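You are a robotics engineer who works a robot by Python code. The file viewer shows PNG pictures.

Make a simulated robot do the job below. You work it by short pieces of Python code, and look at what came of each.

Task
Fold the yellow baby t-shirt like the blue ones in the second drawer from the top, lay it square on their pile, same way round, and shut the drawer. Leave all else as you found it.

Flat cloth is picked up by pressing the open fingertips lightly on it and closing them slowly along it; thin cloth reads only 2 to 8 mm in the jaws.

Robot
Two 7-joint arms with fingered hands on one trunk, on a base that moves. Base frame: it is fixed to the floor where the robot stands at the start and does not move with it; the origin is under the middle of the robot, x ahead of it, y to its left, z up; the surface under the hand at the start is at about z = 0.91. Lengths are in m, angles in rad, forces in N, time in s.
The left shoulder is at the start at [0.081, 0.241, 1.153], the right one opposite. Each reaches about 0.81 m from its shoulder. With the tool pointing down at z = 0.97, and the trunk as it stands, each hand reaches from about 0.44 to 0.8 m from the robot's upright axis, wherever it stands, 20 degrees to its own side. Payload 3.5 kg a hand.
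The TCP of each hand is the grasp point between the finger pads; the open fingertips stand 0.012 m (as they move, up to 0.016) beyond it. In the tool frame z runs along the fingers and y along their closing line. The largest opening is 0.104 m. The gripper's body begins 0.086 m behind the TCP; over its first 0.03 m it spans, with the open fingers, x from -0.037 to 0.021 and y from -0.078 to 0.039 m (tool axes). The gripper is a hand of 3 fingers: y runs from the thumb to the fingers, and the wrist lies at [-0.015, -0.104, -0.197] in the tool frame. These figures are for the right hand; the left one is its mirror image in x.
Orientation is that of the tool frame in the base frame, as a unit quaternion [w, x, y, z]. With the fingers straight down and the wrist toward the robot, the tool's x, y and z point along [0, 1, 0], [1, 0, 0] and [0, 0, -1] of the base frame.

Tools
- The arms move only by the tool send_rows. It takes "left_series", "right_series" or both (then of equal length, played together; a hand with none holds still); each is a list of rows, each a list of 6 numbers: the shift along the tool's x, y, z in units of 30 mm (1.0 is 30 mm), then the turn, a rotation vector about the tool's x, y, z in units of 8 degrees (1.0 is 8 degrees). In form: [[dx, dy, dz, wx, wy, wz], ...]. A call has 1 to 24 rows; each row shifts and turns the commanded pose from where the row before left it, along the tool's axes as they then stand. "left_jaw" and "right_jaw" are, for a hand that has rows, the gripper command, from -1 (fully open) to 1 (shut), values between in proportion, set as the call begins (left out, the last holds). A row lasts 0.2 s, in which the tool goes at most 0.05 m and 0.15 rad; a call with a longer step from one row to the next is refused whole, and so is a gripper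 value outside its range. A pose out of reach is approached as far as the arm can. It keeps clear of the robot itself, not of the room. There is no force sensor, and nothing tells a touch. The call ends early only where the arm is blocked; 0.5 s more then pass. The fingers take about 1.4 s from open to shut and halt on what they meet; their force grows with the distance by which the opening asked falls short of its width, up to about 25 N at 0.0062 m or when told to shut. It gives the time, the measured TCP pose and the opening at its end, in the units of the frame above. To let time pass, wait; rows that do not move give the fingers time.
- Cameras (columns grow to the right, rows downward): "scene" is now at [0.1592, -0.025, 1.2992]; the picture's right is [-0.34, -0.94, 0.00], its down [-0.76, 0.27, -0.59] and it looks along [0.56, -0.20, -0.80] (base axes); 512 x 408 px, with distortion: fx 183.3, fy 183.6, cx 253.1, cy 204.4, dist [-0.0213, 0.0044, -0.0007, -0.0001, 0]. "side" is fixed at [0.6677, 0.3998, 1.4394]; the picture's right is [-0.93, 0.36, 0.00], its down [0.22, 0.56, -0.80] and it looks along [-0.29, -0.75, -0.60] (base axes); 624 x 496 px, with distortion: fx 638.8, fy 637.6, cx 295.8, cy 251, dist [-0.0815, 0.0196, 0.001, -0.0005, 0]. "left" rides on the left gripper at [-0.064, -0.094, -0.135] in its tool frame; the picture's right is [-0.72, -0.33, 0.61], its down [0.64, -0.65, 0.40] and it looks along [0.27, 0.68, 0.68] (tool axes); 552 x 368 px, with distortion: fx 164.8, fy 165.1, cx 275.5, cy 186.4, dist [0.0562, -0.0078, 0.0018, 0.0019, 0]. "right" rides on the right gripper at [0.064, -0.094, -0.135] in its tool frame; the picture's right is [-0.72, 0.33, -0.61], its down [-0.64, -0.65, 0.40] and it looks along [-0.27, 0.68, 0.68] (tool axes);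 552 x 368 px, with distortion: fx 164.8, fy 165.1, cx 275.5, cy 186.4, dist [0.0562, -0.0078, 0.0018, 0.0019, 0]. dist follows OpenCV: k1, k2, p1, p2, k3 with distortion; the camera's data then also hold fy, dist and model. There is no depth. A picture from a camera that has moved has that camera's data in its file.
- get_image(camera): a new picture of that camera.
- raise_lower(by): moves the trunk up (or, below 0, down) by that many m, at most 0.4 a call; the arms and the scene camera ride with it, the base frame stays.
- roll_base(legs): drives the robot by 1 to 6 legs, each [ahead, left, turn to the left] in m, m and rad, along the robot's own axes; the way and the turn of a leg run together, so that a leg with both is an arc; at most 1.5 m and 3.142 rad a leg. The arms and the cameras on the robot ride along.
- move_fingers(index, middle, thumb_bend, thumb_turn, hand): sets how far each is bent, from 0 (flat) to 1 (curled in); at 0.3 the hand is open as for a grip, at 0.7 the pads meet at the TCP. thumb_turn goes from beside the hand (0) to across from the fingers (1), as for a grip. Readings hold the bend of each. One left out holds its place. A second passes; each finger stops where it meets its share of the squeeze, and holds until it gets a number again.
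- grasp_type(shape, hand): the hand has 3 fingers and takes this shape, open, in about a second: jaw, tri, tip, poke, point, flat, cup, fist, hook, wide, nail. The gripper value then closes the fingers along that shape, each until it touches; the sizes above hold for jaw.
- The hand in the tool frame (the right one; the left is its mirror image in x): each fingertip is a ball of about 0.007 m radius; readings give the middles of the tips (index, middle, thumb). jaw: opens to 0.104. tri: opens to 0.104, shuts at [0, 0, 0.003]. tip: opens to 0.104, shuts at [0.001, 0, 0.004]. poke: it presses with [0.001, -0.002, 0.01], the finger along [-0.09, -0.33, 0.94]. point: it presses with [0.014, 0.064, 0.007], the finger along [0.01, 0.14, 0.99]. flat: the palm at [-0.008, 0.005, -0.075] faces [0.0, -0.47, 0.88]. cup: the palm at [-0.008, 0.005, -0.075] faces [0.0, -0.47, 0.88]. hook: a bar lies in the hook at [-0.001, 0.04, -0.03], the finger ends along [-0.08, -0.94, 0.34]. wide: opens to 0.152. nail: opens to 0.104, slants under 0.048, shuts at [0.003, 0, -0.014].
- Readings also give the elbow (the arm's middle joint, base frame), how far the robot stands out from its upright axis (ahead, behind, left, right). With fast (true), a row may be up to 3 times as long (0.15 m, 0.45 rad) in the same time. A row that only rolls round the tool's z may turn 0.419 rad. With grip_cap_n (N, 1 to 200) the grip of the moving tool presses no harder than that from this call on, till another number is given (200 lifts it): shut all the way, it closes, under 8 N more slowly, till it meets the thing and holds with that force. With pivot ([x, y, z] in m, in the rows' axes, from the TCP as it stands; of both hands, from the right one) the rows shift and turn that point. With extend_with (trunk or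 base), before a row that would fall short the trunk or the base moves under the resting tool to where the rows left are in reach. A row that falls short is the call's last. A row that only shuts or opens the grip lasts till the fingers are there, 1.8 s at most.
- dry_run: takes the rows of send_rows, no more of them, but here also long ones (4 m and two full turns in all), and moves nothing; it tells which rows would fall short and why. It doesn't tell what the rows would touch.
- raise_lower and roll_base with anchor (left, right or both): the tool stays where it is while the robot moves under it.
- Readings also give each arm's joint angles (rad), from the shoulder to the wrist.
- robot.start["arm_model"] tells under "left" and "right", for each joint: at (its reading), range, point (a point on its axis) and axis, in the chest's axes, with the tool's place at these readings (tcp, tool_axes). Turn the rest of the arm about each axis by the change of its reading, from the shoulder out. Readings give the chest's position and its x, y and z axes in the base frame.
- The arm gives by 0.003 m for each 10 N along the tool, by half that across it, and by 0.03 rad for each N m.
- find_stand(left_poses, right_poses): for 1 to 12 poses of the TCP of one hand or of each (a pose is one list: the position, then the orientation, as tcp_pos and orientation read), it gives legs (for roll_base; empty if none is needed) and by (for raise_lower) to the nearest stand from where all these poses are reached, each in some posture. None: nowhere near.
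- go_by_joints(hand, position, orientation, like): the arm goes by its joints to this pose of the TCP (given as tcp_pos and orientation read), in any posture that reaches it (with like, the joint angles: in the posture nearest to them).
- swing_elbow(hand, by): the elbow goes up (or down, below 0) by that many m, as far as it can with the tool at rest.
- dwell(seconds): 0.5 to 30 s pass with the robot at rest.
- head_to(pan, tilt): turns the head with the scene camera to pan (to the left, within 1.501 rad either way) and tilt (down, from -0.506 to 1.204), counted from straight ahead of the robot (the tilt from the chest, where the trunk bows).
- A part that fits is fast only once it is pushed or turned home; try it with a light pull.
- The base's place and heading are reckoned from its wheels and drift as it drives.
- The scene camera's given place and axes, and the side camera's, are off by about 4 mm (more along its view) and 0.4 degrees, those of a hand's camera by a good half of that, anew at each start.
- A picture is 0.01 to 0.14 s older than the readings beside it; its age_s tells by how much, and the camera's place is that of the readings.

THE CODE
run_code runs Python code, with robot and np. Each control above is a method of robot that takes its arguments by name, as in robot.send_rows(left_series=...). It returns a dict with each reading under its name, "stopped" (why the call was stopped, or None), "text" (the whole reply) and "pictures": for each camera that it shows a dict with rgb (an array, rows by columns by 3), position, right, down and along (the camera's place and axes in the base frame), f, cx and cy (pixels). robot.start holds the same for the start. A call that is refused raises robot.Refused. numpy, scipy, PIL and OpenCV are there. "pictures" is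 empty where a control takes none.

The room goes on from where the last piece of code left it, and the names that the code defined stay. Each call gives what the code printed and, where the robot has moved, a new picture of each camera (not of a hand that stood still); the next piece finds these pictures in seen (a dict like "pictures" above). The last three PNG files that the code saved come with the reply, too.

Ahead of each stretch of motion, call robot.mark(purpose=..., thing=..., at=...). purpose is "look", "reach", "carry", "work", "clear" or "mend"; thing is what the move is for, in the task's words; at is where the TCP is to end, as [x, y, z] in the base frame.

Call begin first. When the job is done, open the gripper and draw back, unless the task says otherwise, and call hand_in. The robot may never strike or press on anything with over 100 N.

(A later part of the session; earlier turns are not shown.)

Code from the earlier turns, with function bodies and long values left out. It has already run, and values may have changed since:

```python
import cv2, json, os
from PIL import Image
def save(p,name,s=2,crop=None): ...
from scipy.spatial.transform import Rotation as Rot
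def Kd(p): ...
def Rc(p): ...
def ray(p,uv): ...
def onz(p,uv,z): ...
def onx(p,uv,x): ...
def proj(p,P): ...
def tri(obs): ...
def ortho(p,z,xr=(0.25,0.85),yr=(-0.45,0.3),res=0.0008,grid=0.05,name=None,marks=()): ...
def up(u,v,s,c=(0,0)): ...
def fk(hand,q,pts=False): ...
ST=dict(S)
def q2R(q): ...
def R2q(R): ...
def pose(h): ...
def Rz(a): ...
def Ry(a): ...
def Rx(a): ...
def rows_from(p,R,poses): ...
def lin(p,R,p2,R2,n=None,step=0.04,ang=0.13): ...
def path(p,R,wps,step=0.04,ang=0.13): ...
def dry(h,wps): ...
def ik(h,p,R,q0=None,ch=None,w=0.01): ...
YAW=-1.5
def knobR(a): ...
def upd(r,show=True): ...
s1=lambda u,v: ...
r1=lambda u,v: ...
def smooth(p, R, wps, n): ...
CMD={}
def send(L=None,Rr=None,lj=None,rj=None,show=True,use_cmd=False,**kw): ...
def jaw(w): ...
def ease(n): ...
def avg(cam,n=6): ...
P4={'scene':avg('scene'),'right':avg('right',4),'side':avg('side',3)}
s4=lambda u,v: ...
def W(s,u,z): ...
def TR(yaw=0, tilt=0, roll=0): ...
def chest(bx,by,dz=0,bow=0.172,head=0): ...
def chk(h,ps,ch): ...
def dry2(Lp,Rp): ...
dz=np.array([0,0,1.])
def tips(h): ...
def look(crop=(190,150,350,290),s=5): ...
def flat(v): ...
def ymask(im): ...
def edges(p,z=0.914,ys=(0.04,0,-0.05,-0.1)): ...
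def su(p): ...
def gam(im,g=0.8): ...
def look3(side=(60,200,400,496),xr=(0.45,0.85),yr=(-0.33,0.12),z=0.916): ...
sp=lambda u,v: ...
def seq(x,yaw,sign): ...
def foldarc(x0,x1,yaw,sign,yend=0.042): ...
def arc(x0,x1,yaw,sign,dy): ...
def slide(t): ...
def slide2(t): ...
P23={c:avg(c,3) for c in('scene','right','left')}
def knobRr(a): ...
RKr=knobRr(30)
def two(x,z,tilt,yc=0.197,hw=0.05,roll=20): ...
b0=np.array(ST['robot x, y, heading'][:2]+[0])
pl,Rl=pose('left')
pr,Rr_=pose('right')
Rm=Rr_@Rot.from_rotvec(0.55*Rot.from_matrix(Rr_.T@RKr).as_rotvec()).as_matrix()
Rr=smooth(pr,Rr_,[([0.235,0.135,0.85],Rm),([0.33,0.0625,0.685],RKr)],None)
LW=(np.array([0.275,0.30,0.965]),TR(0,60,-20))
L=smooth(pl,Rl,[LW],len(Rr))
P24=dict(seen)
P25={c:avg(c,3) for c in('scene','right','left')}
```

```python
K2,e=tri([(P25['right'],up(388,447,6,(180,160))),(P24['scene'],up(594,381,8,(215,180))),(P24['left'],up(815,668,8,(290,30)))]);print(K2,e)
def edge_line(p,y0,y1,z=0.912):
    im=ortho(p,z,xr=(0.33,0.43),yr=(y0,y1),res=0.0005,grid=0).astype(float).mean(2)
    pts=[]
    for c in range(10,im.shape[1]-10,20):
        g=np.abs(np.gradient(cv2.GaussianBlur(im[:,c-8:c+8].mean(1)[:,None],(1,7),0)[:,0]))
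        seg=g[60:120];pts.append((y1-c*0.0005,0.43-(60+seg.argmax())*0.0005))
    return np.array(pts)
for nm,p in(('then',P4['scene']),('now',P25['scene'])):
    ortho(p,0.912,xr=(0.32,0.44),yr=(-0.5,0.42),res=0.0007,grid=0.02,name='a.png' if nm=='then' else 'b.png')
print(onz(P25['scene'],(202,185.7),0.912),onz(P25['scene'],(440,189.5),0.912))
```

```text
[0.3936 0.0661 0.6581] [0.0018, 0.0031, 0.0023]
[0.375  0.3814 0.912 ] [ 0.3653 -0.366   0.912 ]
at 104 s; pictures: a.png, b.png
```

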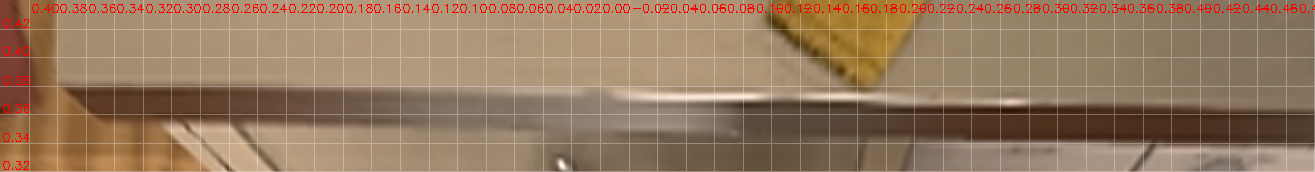

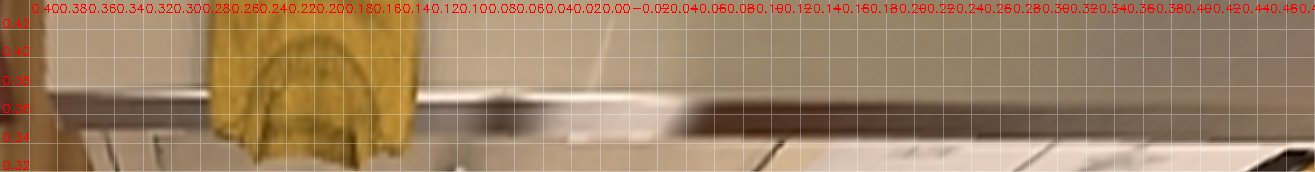

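```python
OUT=np.array([-1,0.021,0]);OUT/=np.linalg.norm(OUT)
KG=np.array([0.3965,0.0655,0.657])
p,R=pose('right')
r=send(Rr=path(p,R,[([0.374,0.066,0.663],RKr,2),(KG,RKr,2)]),show=False)
r=send(Rr=[(KG,RKr)],rj=1.0,use_cmd=True,grip_cap_n=200)
print(ST['right_fingertips'],ST['right_bend'])
assert 0.01<ST['right_opening']<0.04
robot.mark(purpose='work',thing='second drawer from the top',at=list(KG+OUT*0.372))
mid=KG+OUT*0.355
r=send(Rr=[(KG+(mid-KG)*t,RKr) for t in ease(18)]+lin(mid,RKr,KG+OUT*0.372,RKr,3),use_cmd=True)
print(ST['right_fingertips'],ST['right_bend'])
P26={c:avg(c,4) for c in('scene','right','left')}
ortho(dict(P26['scene'],rgb=gam(P26['scene']['rgb'])),0.655,xr=(0.03,0.45),yr=(0.0,0.42),res=0.0004,grid=0.02,name='a.png');
```

```text
right [0.3963 0.0657 0.6571] err [-0.0002  0.0002  0.0001] ang 0.001 open 0.0286 q [0.651, 0.464, -0.984, 1.07, -0.522, 0.162, -0.044] elb [0.013, -0.137, 0.912]
t 107.2 chest [-0.1536, 0.2158, 1.1569]
[[0.006, 0.0224, 0.0039], [-0.0106, 0.0147, 0.0042], [-0.0002, -0.0247, 0.0024]] [0.59, 0.64, 0.57, 1.0]
right [0.0243 0.0742 0.6574] err [-0.0003  0.0009  0.0004] ang 0.003 open 0.0 q [-0.709, 0.349, -0.286, 1.904, -0.885, 0.272, -0.471] elb [-0.333, -0.122, 0.949]
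t 111.9 chest [-0.1532, 0.2158, 1.1558]
[[0.0061, 0.0047, 0.0037], [-0.0101, 0.0015, 0.0034], [-0.0003, -0.0011, 0.0013]] [0.7, 0.72, 0.7, 1.0]
at 112 s; pictures: scene, right, side, a.png
```

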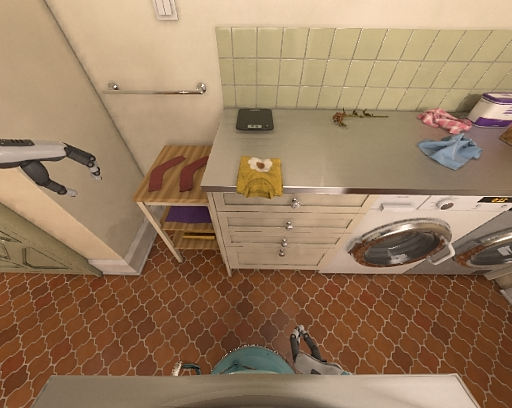

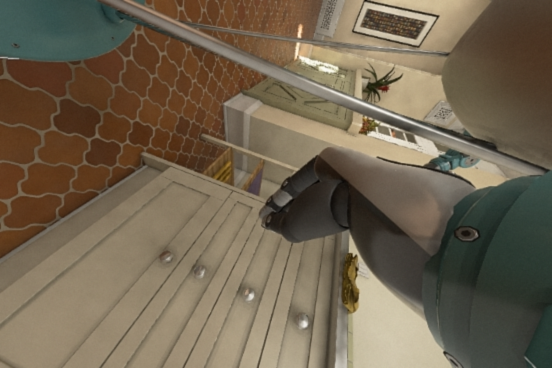

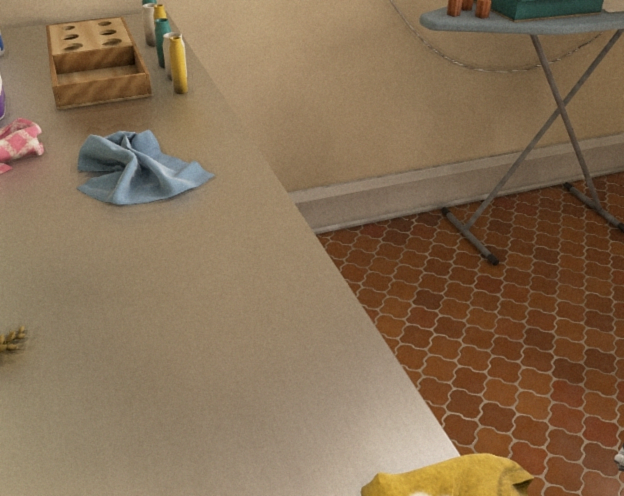

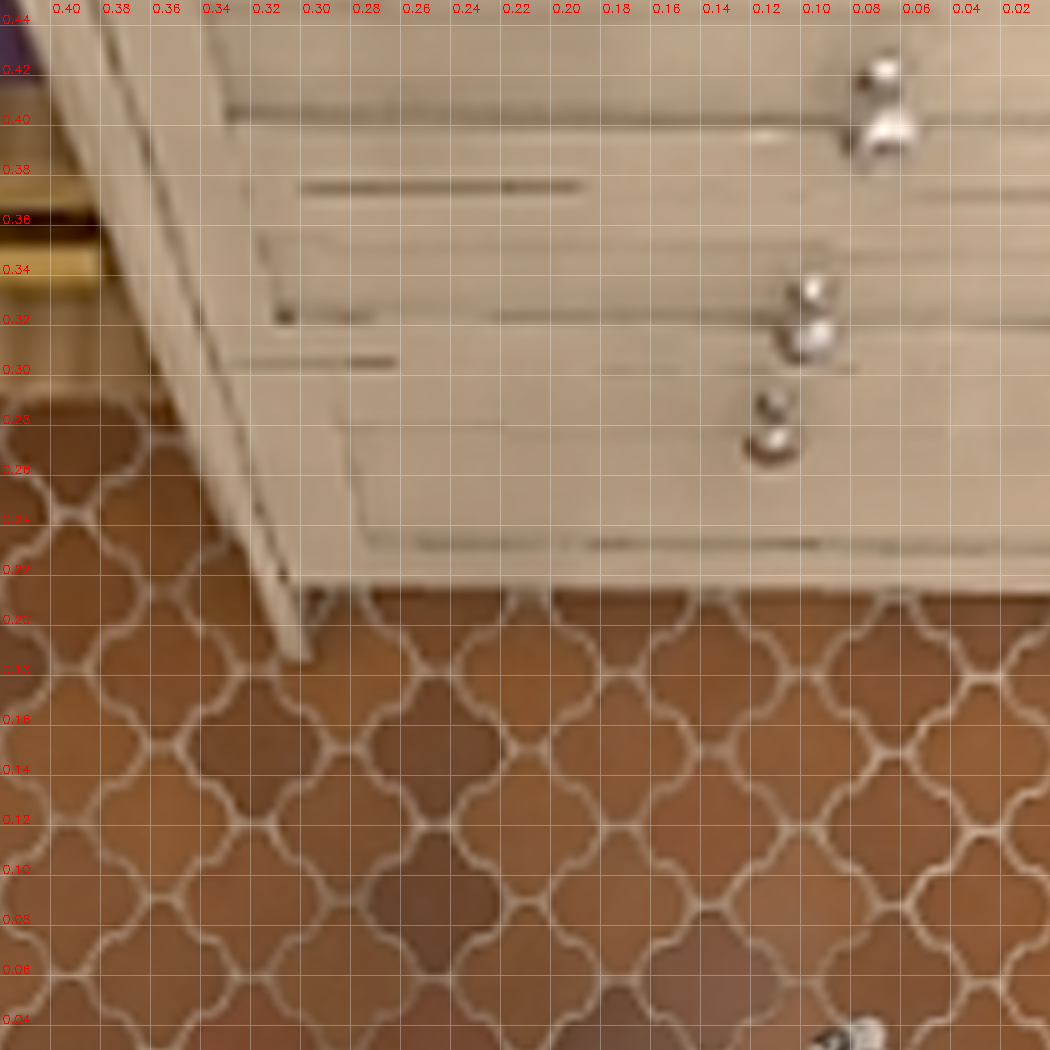

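```python
print(tri([(P25['right'],up(388,447,6,(180,160))),(P26['right'],(248,294)),(P24['left'],up(815,668,8,(290,30)))]))
KG=np.array([0.4005,0.0655,0.6565])
robot.mark(purpose='mend',thing='knob of the second drawer from the top',at=list(KG))
p,R=pose('right');pre=KG+OUT*0.03+dz*0.006
r=send(Rr=[(p+(pre-p)*t,RKr) for t in ease(11)]+lin(pre,RKr,KG,RKr,3),rj=jaw(0.06))
r=send(Rr=[(KG,RKr)],rj=1.0,use_cmd=True)
print(ST['right_fingertips'],ST['right_bend'])
robot.mark(purpose='work',thing='second drawer from the top',at=list(KG+OUT*0.372))
r=send(Rr=[(KG+OUT*d,RKr) for d in(0.002,0.005,0.01,0.018,0.028,0.04)],use_cmd=True)
print(ST['right_fingertips'],ST['right_bend'])
```

```text
(array([0.3932, 0.0642, 0.6568]), [0.0004, 0.0021, 0.0018])
right [0.3974 0.0676 0.6553] err [-0.0031  0.0021 -0.0012] ang 0.012 open 0.058 q [0.667, 0.463, -1.004, 1.052, -0.503, 0.176, -0.047] elb [0.017, -0.136, 0.913]
t 115.1 chest [-0.1541, 0.2158, 1.1558]
right [0.397  0.0699 0.6545] err [-0.0035  0.0044 -0.002 ] ang 0.017 open 0.0332 q [0.668, 0.459, -1.007, 1.051, -0.504, 0.176, -0.047] elb [0.017, -0.135, 0.913]
t 116.9 chest [-0.1537, 0.2161, 1.1558]
[[0.0061, 0.0155, 0.0038], [-0.0102, 0.0288, 0.0041], [0.0004, -0.0271, 0.0034]] [0.63, 0.53, 0.55, 1.0]
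right [0.361  0.0654 0.6548] err [ 0.0005 -0.0009 -0.0017] ang 0.007 open 0.0107 q [0.559, 0.541, -0.981, 1.246, -0.508, 0.077, -0.061] elb [-0.013, -0.158, 0.907]
t 118.6 chest [-0.1531, 0.2158, 1.1558]
[[0.0061, 0.0033, 0.0013], [-0.0116, 0.0051, 0.0001], [-0.0001, -0.0046, -0.0012]] [0.72, 0.72, 0.66, 1.0]
at 119 s; pictures: scene, right, side
```

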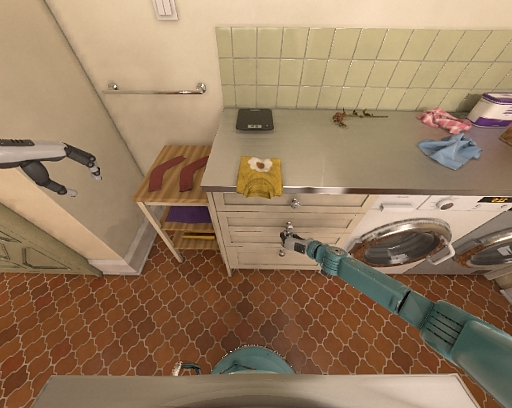

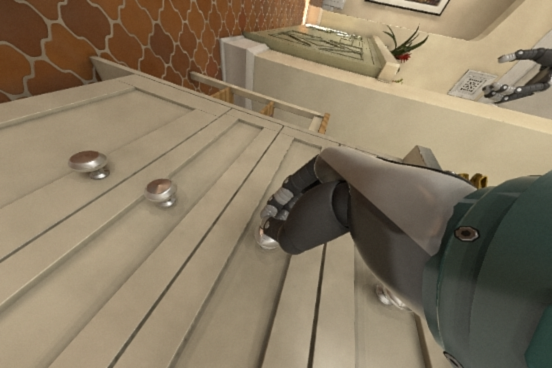

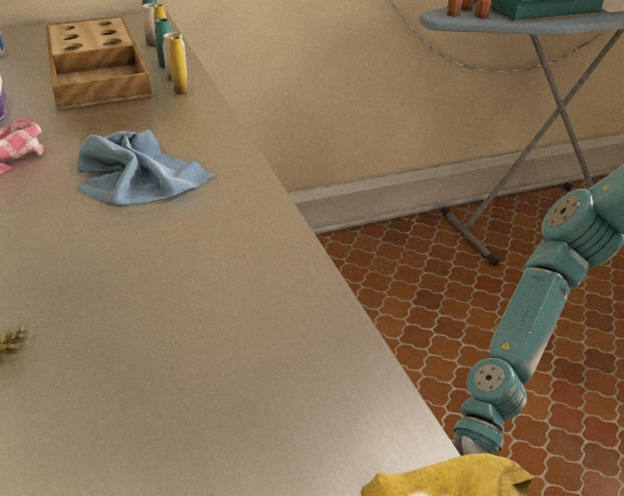

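```python
P27={c:avg(c,4) for c in('scene','right','left')}
im=cv2.resize(gam(P27['right']['rgb'])[160:300,200:340],None,fx=7,fy=7,interpolation=cv2.INTER_CUBIC)
def circ(im,p,X,rad,s,o,col):
    u=proj(p,X)[0];d=np.linalg.norm(np.array(X)-p['position']);cv2.circle(im,(int((u[0]-o[0]+.5)*s),int((u[1]-o[1]+.5)*s)),int(rad/d*p['f']*s*1.06),col,1)
for t in tips('right'): circ(im,P27['right'],t,0.007,7,(200,160),(255,0,0))
circ(im,P27['right'],[0.393,0.0655,0.658],0.0155,7,(200,160),(0,0,255))
Image.fromarray(im).save('a.png')
im=cv2.resize(gam(P25['right']['rgb'])[160:300,200:340],None,fx=7,fy=7,interpolation=cv2.INTER_CUBIC)
pp=np.array([0.331,0.063,0.6853])
for t in [[0.0065,0.039,0.004],[-0.011,0.039,0.004],[0,-0.039,0.0026]]: circ(im,P25['right'],pp+RKr@np.array(t),0.007,7,(200,160),(255,0,0))
circ(im,P25['right'],[0.393,0.0655,0.658],0.0155,7,(200,160),(0,0,255))
Image.fromarray(im).save('b.png')
for nm,o in dict(k3=[(P25['right'],(150.3,194.3)),(P27['right'],(160,190)),(P26['right'],(199,272))],k4=[(P25['right'],(84,168.5)),(P27['right'],(88,161.5)),(P26['right'],(166,257))]).items(): print(nm,tri(o))
for a in(8,12,16):
    Rk=knobRr(a);print(a,dry2(None,[(np.array([0.36,0.066,0.662]),Rk),(np.array([0.399,0.0655,0.659]),Rk),(np.array([0.2,0.069,0.659]),Rk),(np.array([0.025,0.073,0.659]),Rk)])[:200])
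```

```text
k3 (array([0.3907, 0.0644, 0.5119]), [0.0009, 0.0003, 0.0008])
k4 (array([0.3881, 0.0637, 0.4108]), [0.0005, 0.0001, 0.0004])
8 every row is in reach
right fingertips at the last pose, as now bent (base frame): [[0.028, 0.079, 0.65], [0.029, 0.081, 0.668], [0.026, 0.064, 0.658]]
12 every row is in reach
right fingertips at the last pose, as now bent (base frame): [[0.027, 0.079, 0.65], [0.03, 0.081, 0.668], [0.026, 0.064, 0.658]]
16 every row is in reach
right fingertips at the last pose, as now bent (base frame): [[0.027, 0.079, 0.65], [0.031, 0.081, 0.668], [0.025, 0.064, 0.658]]
at 119 s; pictures: scene, right, side, a.png, b.png
```

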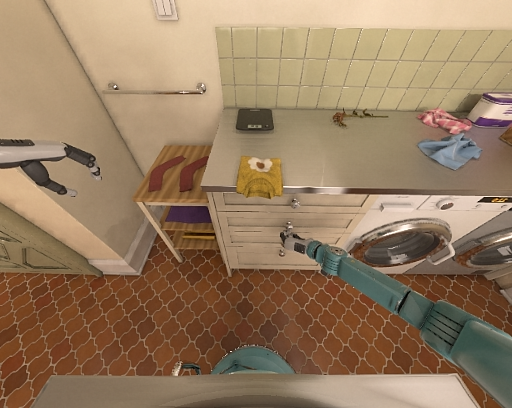

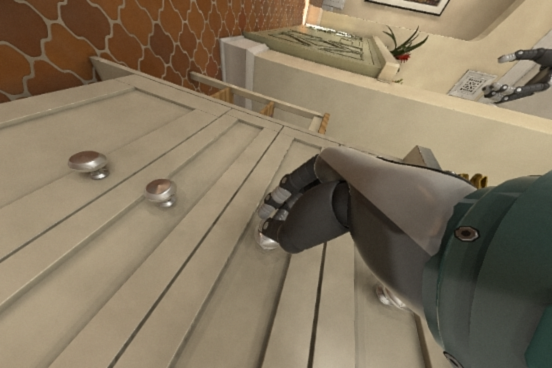

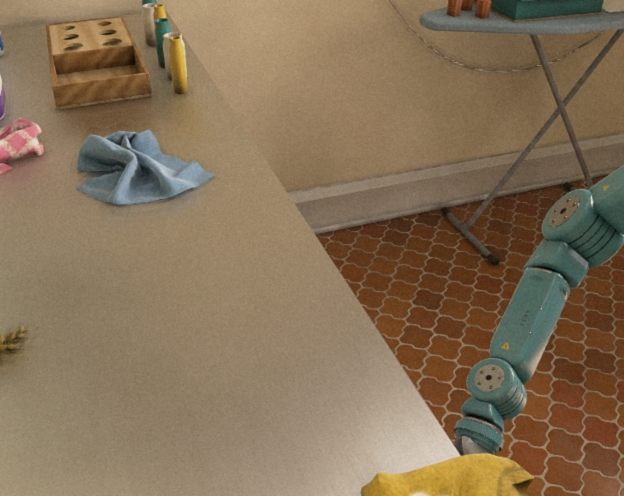

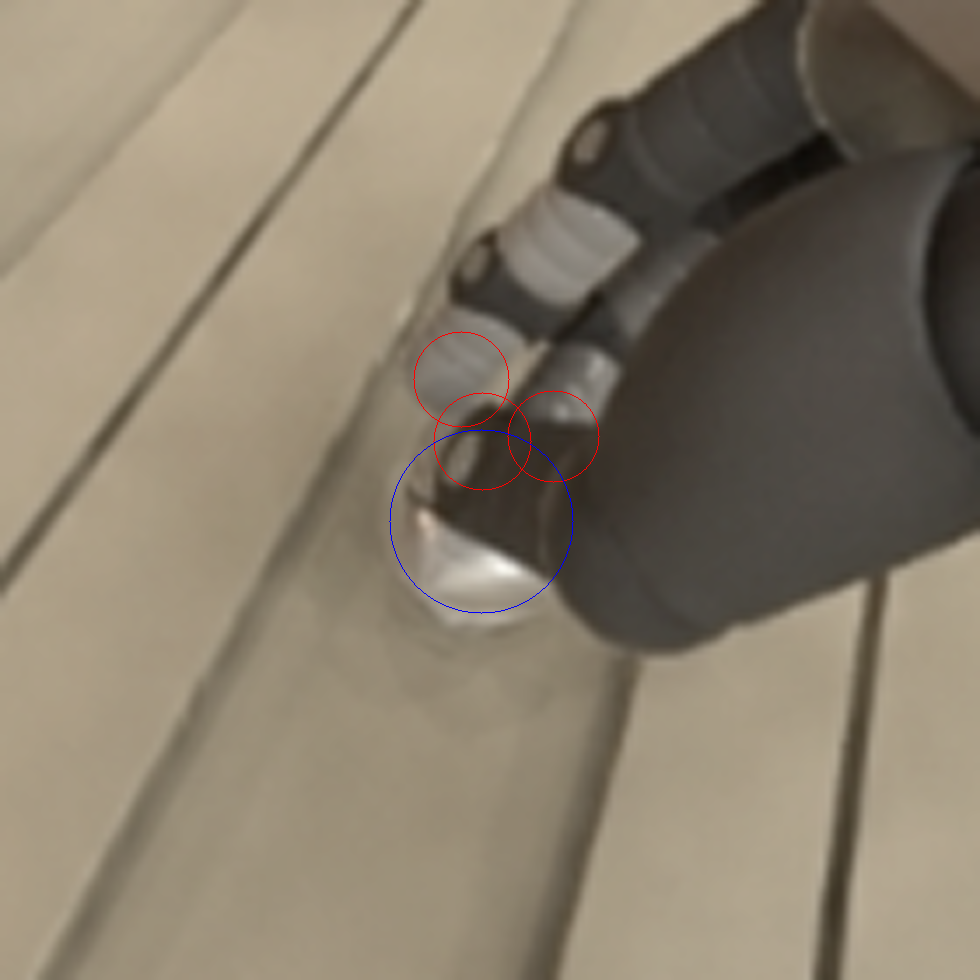

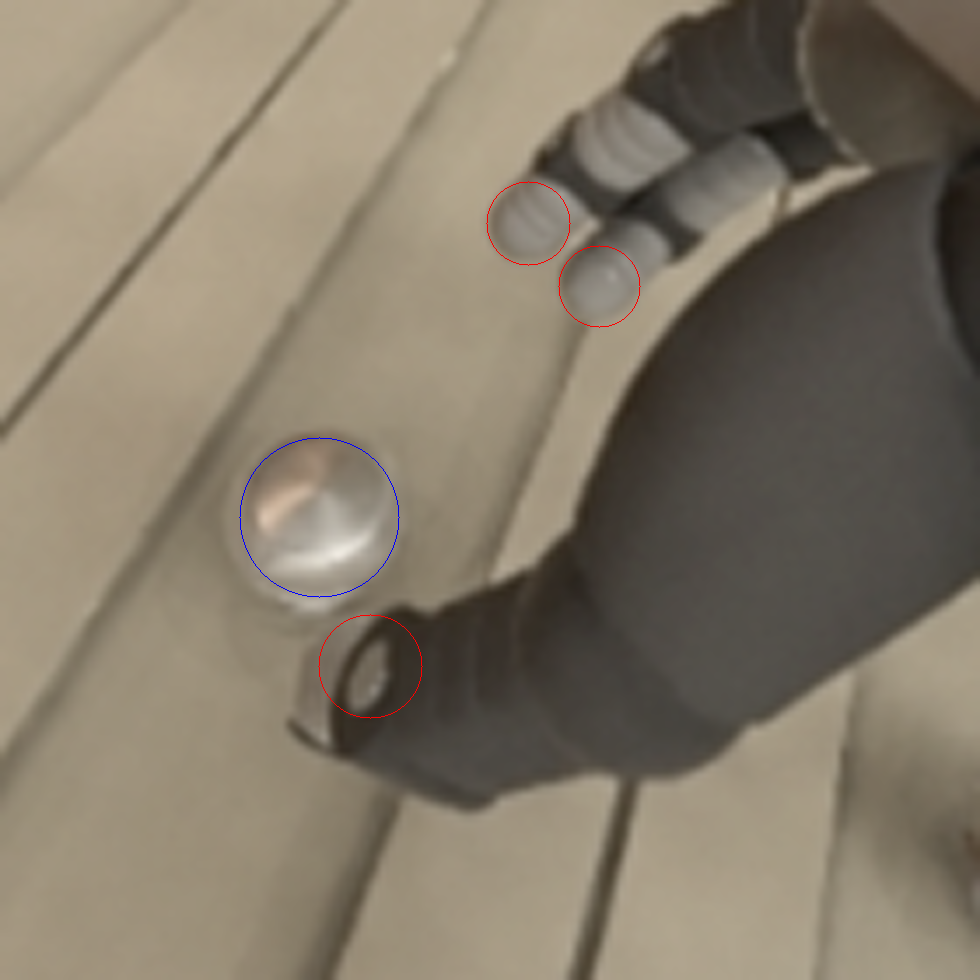

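```python
RKr=knobRr(8);KG=np.array([0.399,0.0645,0.6565])
robot.mark(purpose='mend',thing='knob of the second drawer from the top',at=list(KG))
p,R=pose('right')
r=send(Rr=lin(p,R,[0.358,0.065,0.657],RKr,5)+lin([0.358,0.065,0.657],RKr,KG,RKr,4),rj=jaw(0.056))
r=send(Rr=[(KG,RKr)],rj=1.0,use_cmd=True)
print(ST['right_fingertips'],ST['right_bend'])
save(gam(avg('right',3)['rgb']),'a.png',7,(200,150,340,290))
```

```text
right [0.3995 0.065  0.6566] err [0.0005 0.0005 0.0001] ang 0.006 open 0.0541 q [0.487, 0.134, -0.319, 0.703, -0.609, 0.665, -0.791] elb [-0.012, -0.055, 0.875]
t 121.1 chest [-0.1531, 0.2158, 1.1558]
right [0.4003 0.0641 0.6562] err [ 0.0013 -0.0004 -0.0003] ang 0.003 open 0.0189 q [0.489, 0.134, -0.319, 0.702, -0.609, 0.663, -0.789] elb [-0.011, -0.055, 0.876]
t 123.0 chest [-0.1528, 0.2157, 1.1557]
[[0.0062, 0.0176, 0.0035], [-0.0113, 0.0121, 0.0034], [0.0001, -0.018, 0.0036]] [0.62, 0.66, 0.62, 1.0]
at 123 s; pictures: scene, right, side, a.png
```

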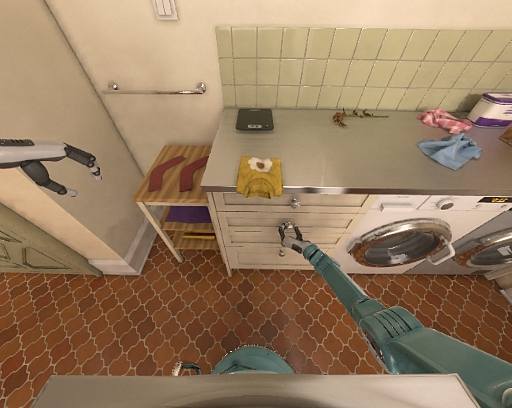

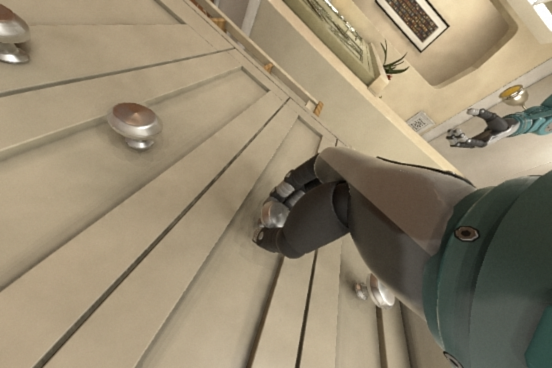

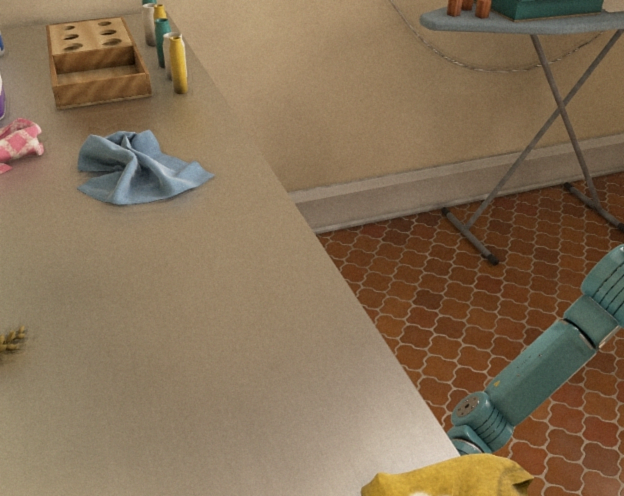

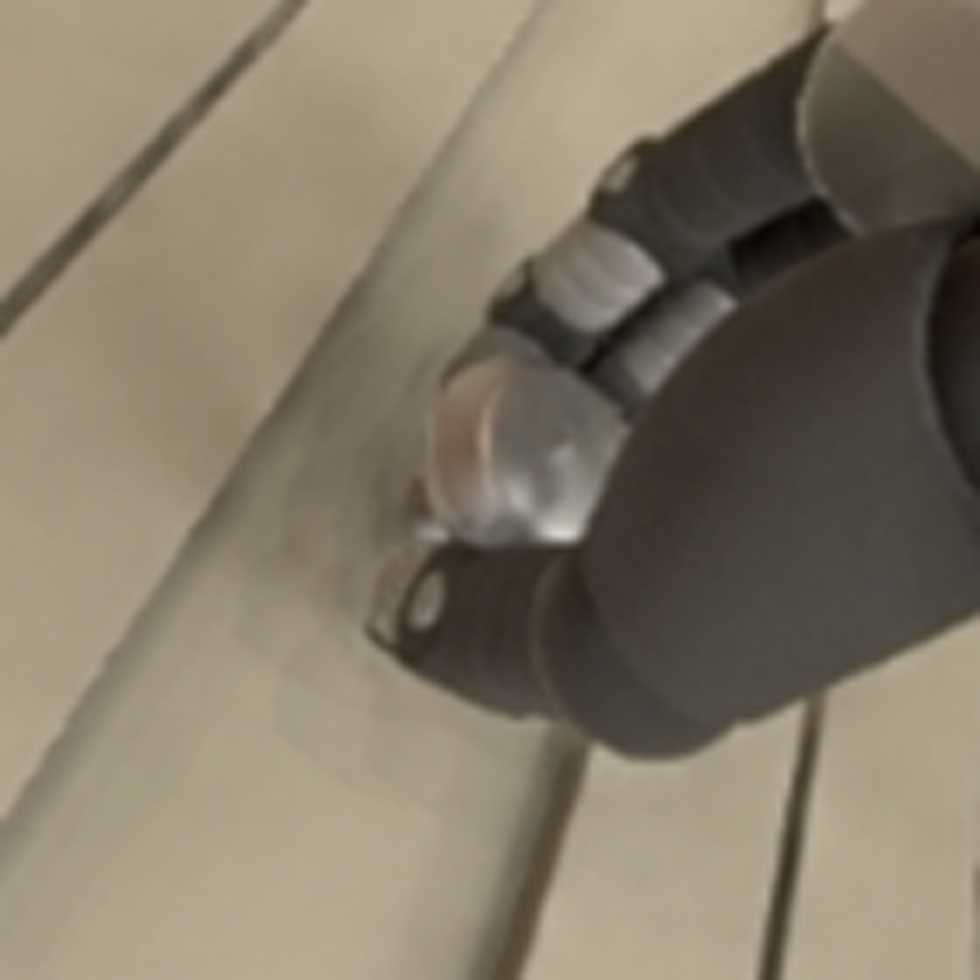

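```python
robot.mark(purpose='work',thing='second drawer from the top',at=list(KG+OUT*0.372))
r=send(Rr=[(KG+OUT*d,RKr) for d in(0.002,0.005,0.01,0.018,0.03,0.045)],use_cmd=True)
ft=np.array(ST['right_fingertips']);print(ft)
if ft[0,1]-ft[2,1]>0.022:
    a=KG+OUT*0.045;mid=KG+OUT*0.355
    r=send(Rr=[(a+(mid-a)*t,RKr) for t in ease(16)]+lin(mid,RKr,KG+OUT*0.372,RKr,3),use_cmd=True)
    print(ST['right_fingertips'],ST['right_bend'])
    P26={c:avg(c,4) for c in('scene','right','left')}
    ortho(dict(P26['scene'],rgb=gam(P26['scene']['rgb'])),0.655,xr=(0.03,0.45),yr=(0.0,0.42),res=0.0004,grid=0.02,name='a.png');
```

```text
right [0.3555 0.0637 0.6563] err [ 0.0015 -0.0017 -0.0002] ang 0.005 open 0.0162 q [0.298, 0.187, -0.326, 0.976, -0.613, 0.578, -0.763] elb [-0.066, -0.071, 0.86]
t 124.7 chest [-0.1533, 0.2156, 1.1558]
[[ 0.0074  0.0153  0.0033]
 [-0.0106  0.0091  0.0025]
 [ 0.0007 -0.0163  0.0024]]
right [0.0302 0.0688 0.6554] err [ 0.0031 -0.0035 -0.0011] ang 0.008 open 0.0167 q [-0.62, 0.197, -0.208, 1.539, -0.468, 0.785, -1.196] elb [-0.322, -0.0799, 0.924]
t 128.9 chest [-0.1528, 0.2151, 1.1554]
[[0.0058, 0.0137, 0.0035], [-0.0128, 0.0094, 0.0016], [-0.0005, -0.0157, 0.0021]] [0.66, 0.7, 0.62, 1.0]
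at 129 s; pictures: scene, right, side, a.png
```

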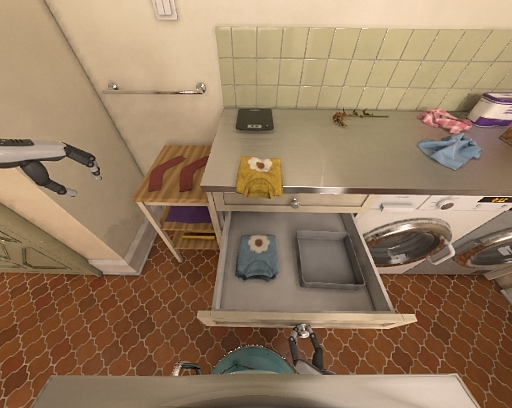

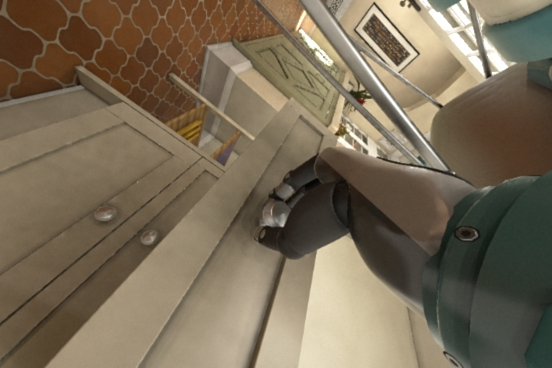

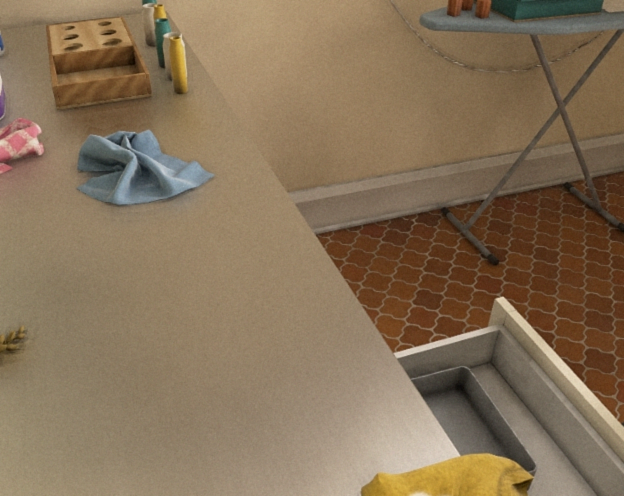

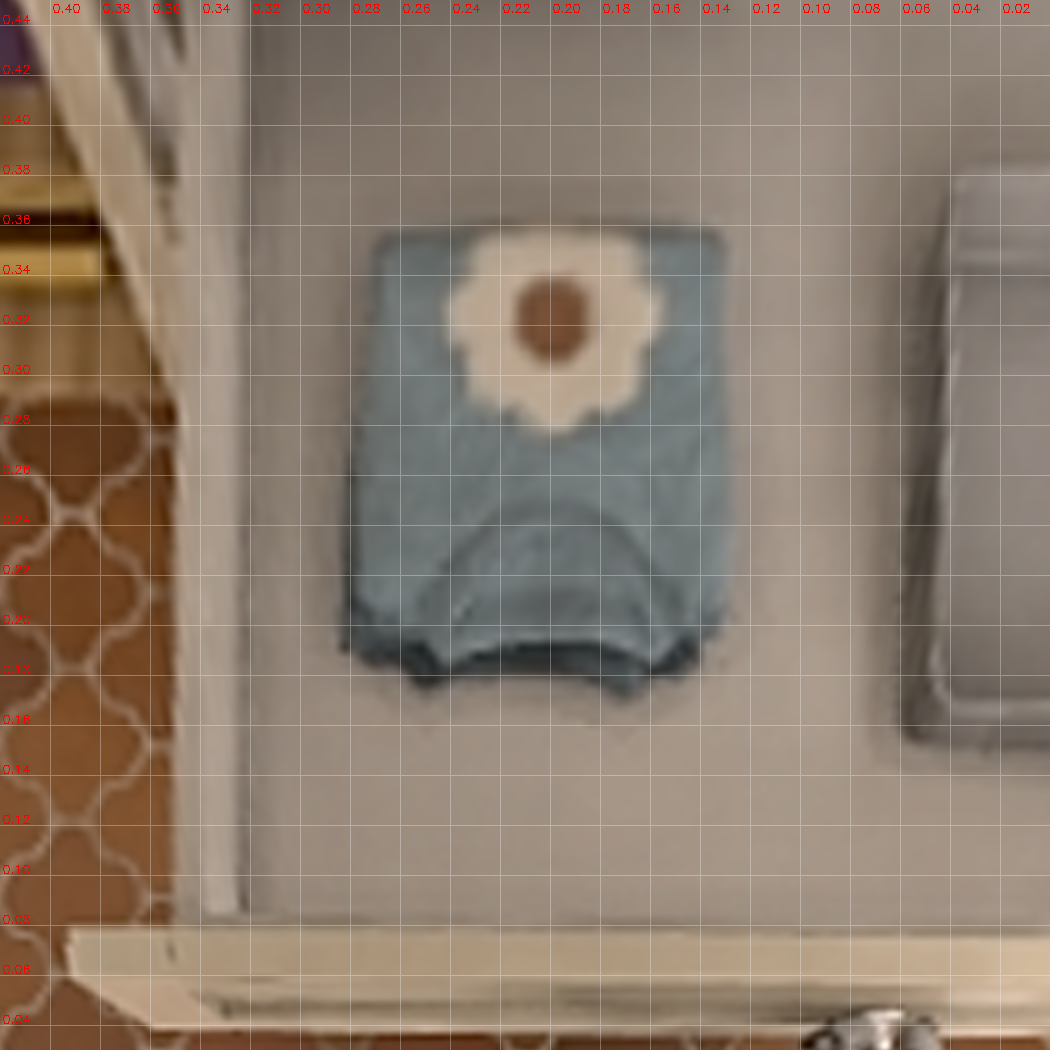

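```python
OUT=np.array([-1,0.013,0]);OUT/=np.linalg.norm(OUT)
p,R=pose('right');KOPEN=p.copy()
pre=two(0.295,0.925,62,yc=0.20)
pl,Rl=pose('left')
b=p+OUT*0.018
def mixR(A,B,t): return A@Rot.from_rotvec(t*Rot.from_matrix(A.T@B).as_rotvec()).as_matrix()
Rr=[(p+OUT*0.009+dz*0.002,R),(b+dz*0.01,R)]+smooth(b+dz*0.01,R,[([0.018,0.055,0.73],mixR(R,pre[1][1],0.08)),([0.06,0.045,0.81],mixR(R,pre[1][1],0.3)),([0.18,0.08,0.89],mixR(R,pre[1][1],0.7)),pre[1]],None)
L=smooth(pl,Rl,[([0.255,0.40,0.97],mixR(Rl,pre[0][1],0.65)),pre[0]],len(Rr))
print(len(Rr),dry2(L,Rr)[:500])
print(np.array([a[0] for a in Rr]))
```

```text
18 every row is in reach
left fingertips at the last pose, as now bent (base frame): [[0.31, 0.243, 0.949], [0.315, 0.259, 0.946], [0.284, 0.25, 0.898]]
right fingertips at the last pose, as now bent (base frame): [[0.3, 0.163, 0.935], [0.302, 0.144, 0.928], [0.287, 0.156, 0.908]]
[[0.0212 0.0689 0.6574]
 [0.0122 0.069  0.6654]
 [0.0134 0.0637 0.6891]
 [0.0173 0.0558 0.7261]
 [0.0259 0.05   0.7572]
 [0.0388 0.0465 0.7826]
 [0.0546 0.045  0.8039]
 [0.072  0.0455 0.8225]
 [0.0906 0.0479 0.839 ]
 [0.1102 0.0522 0.8537]
 [0.1311 0.0587 0.8668]
 [0.1533 0.0674 0.8784]
 [0.1767 0.0783 0.8887]
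 [0.2015 0.0917 0.8979]
 [0.2274 0.1069 0.9063]
 [0.2541 0.1236 0.914 ]
 [0.2813 0.1411 0.9214]
 [0.295  0.15   0.925 ]]
at 129 s; pictures: scene, side
```

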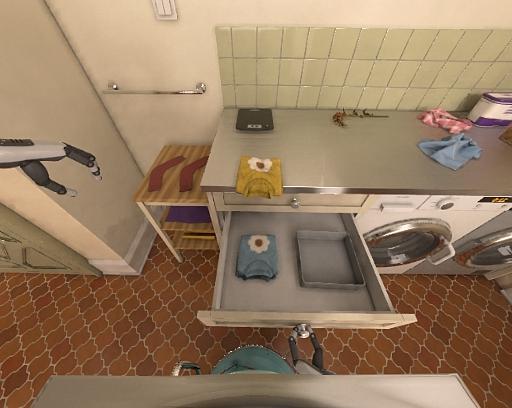

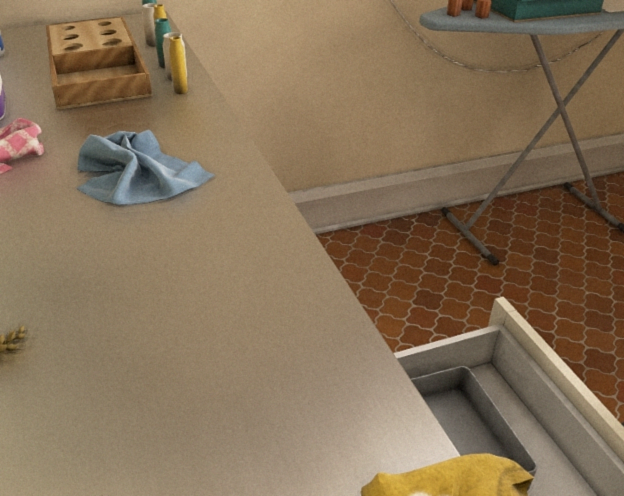

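```python
robot.mark(purpose='clear',thing='knob of the second drawer',at=[0.012,0.069,0.665])
p0,R0=CMD['right']
r=send(Rr=[(p+OUT*0.0005,R0)],rj=jaw(0.06),use_cmd=True)
robot.mark(purpose='reach',thing='folded yellow t-shirt',at=[0.364,0.20,0.91])
r=send(L=L,Rr=Rr,lj=jaw(0.06))
P28={c:avg(c,4) for c in('scene','right','left','side')}
save(gam(P28['left']['rgb'],0.7),'a.png',5,(210,60,450,290))
save(gam(P28['right']['rgb'],0.7),'b.png',5,(100,60,340,290))
save(gam(P28['scene']['rgb']),'c.png',9,(200,145,320,290))
```

```text
right [0.03   0.0698 0.6546] err [ 0.0003  0.001  -0.0008] ang 0.006 open 0.0209 q [-0.618, 0.199, -0.209, 1.536, -0.469, 0.784, -1.192] elb [-0.322, -0.08, 0.923]
t 129.6 chest [-0.1531, 0.2158, 1.1554]
left [0.2961 0.2501 0.9248] err [ 0.0011  0.0001 -0.0002] ang 0.004 open 0.0587 q [1.038, 0.613, -1.688, 2.065, -1.002, -1.269, 1.953] elb [0.061, 0.609, 0.98]
right [0.2955 0.1502 0.924 ] err [ 0.0005  0.0002 -0.001 ] ang 0.009 open 0.0602 q [0.086, 0.279, -0.569, 2.119, 2.051, 0.428, -1.798] elb [-0.132, -0.093, 0.858]
t 135.4 chest [-0.1534, 0.2158, 1.1566]
at 135 s; pictures: scene, right, left, side, a.png, b.png, c.png
```

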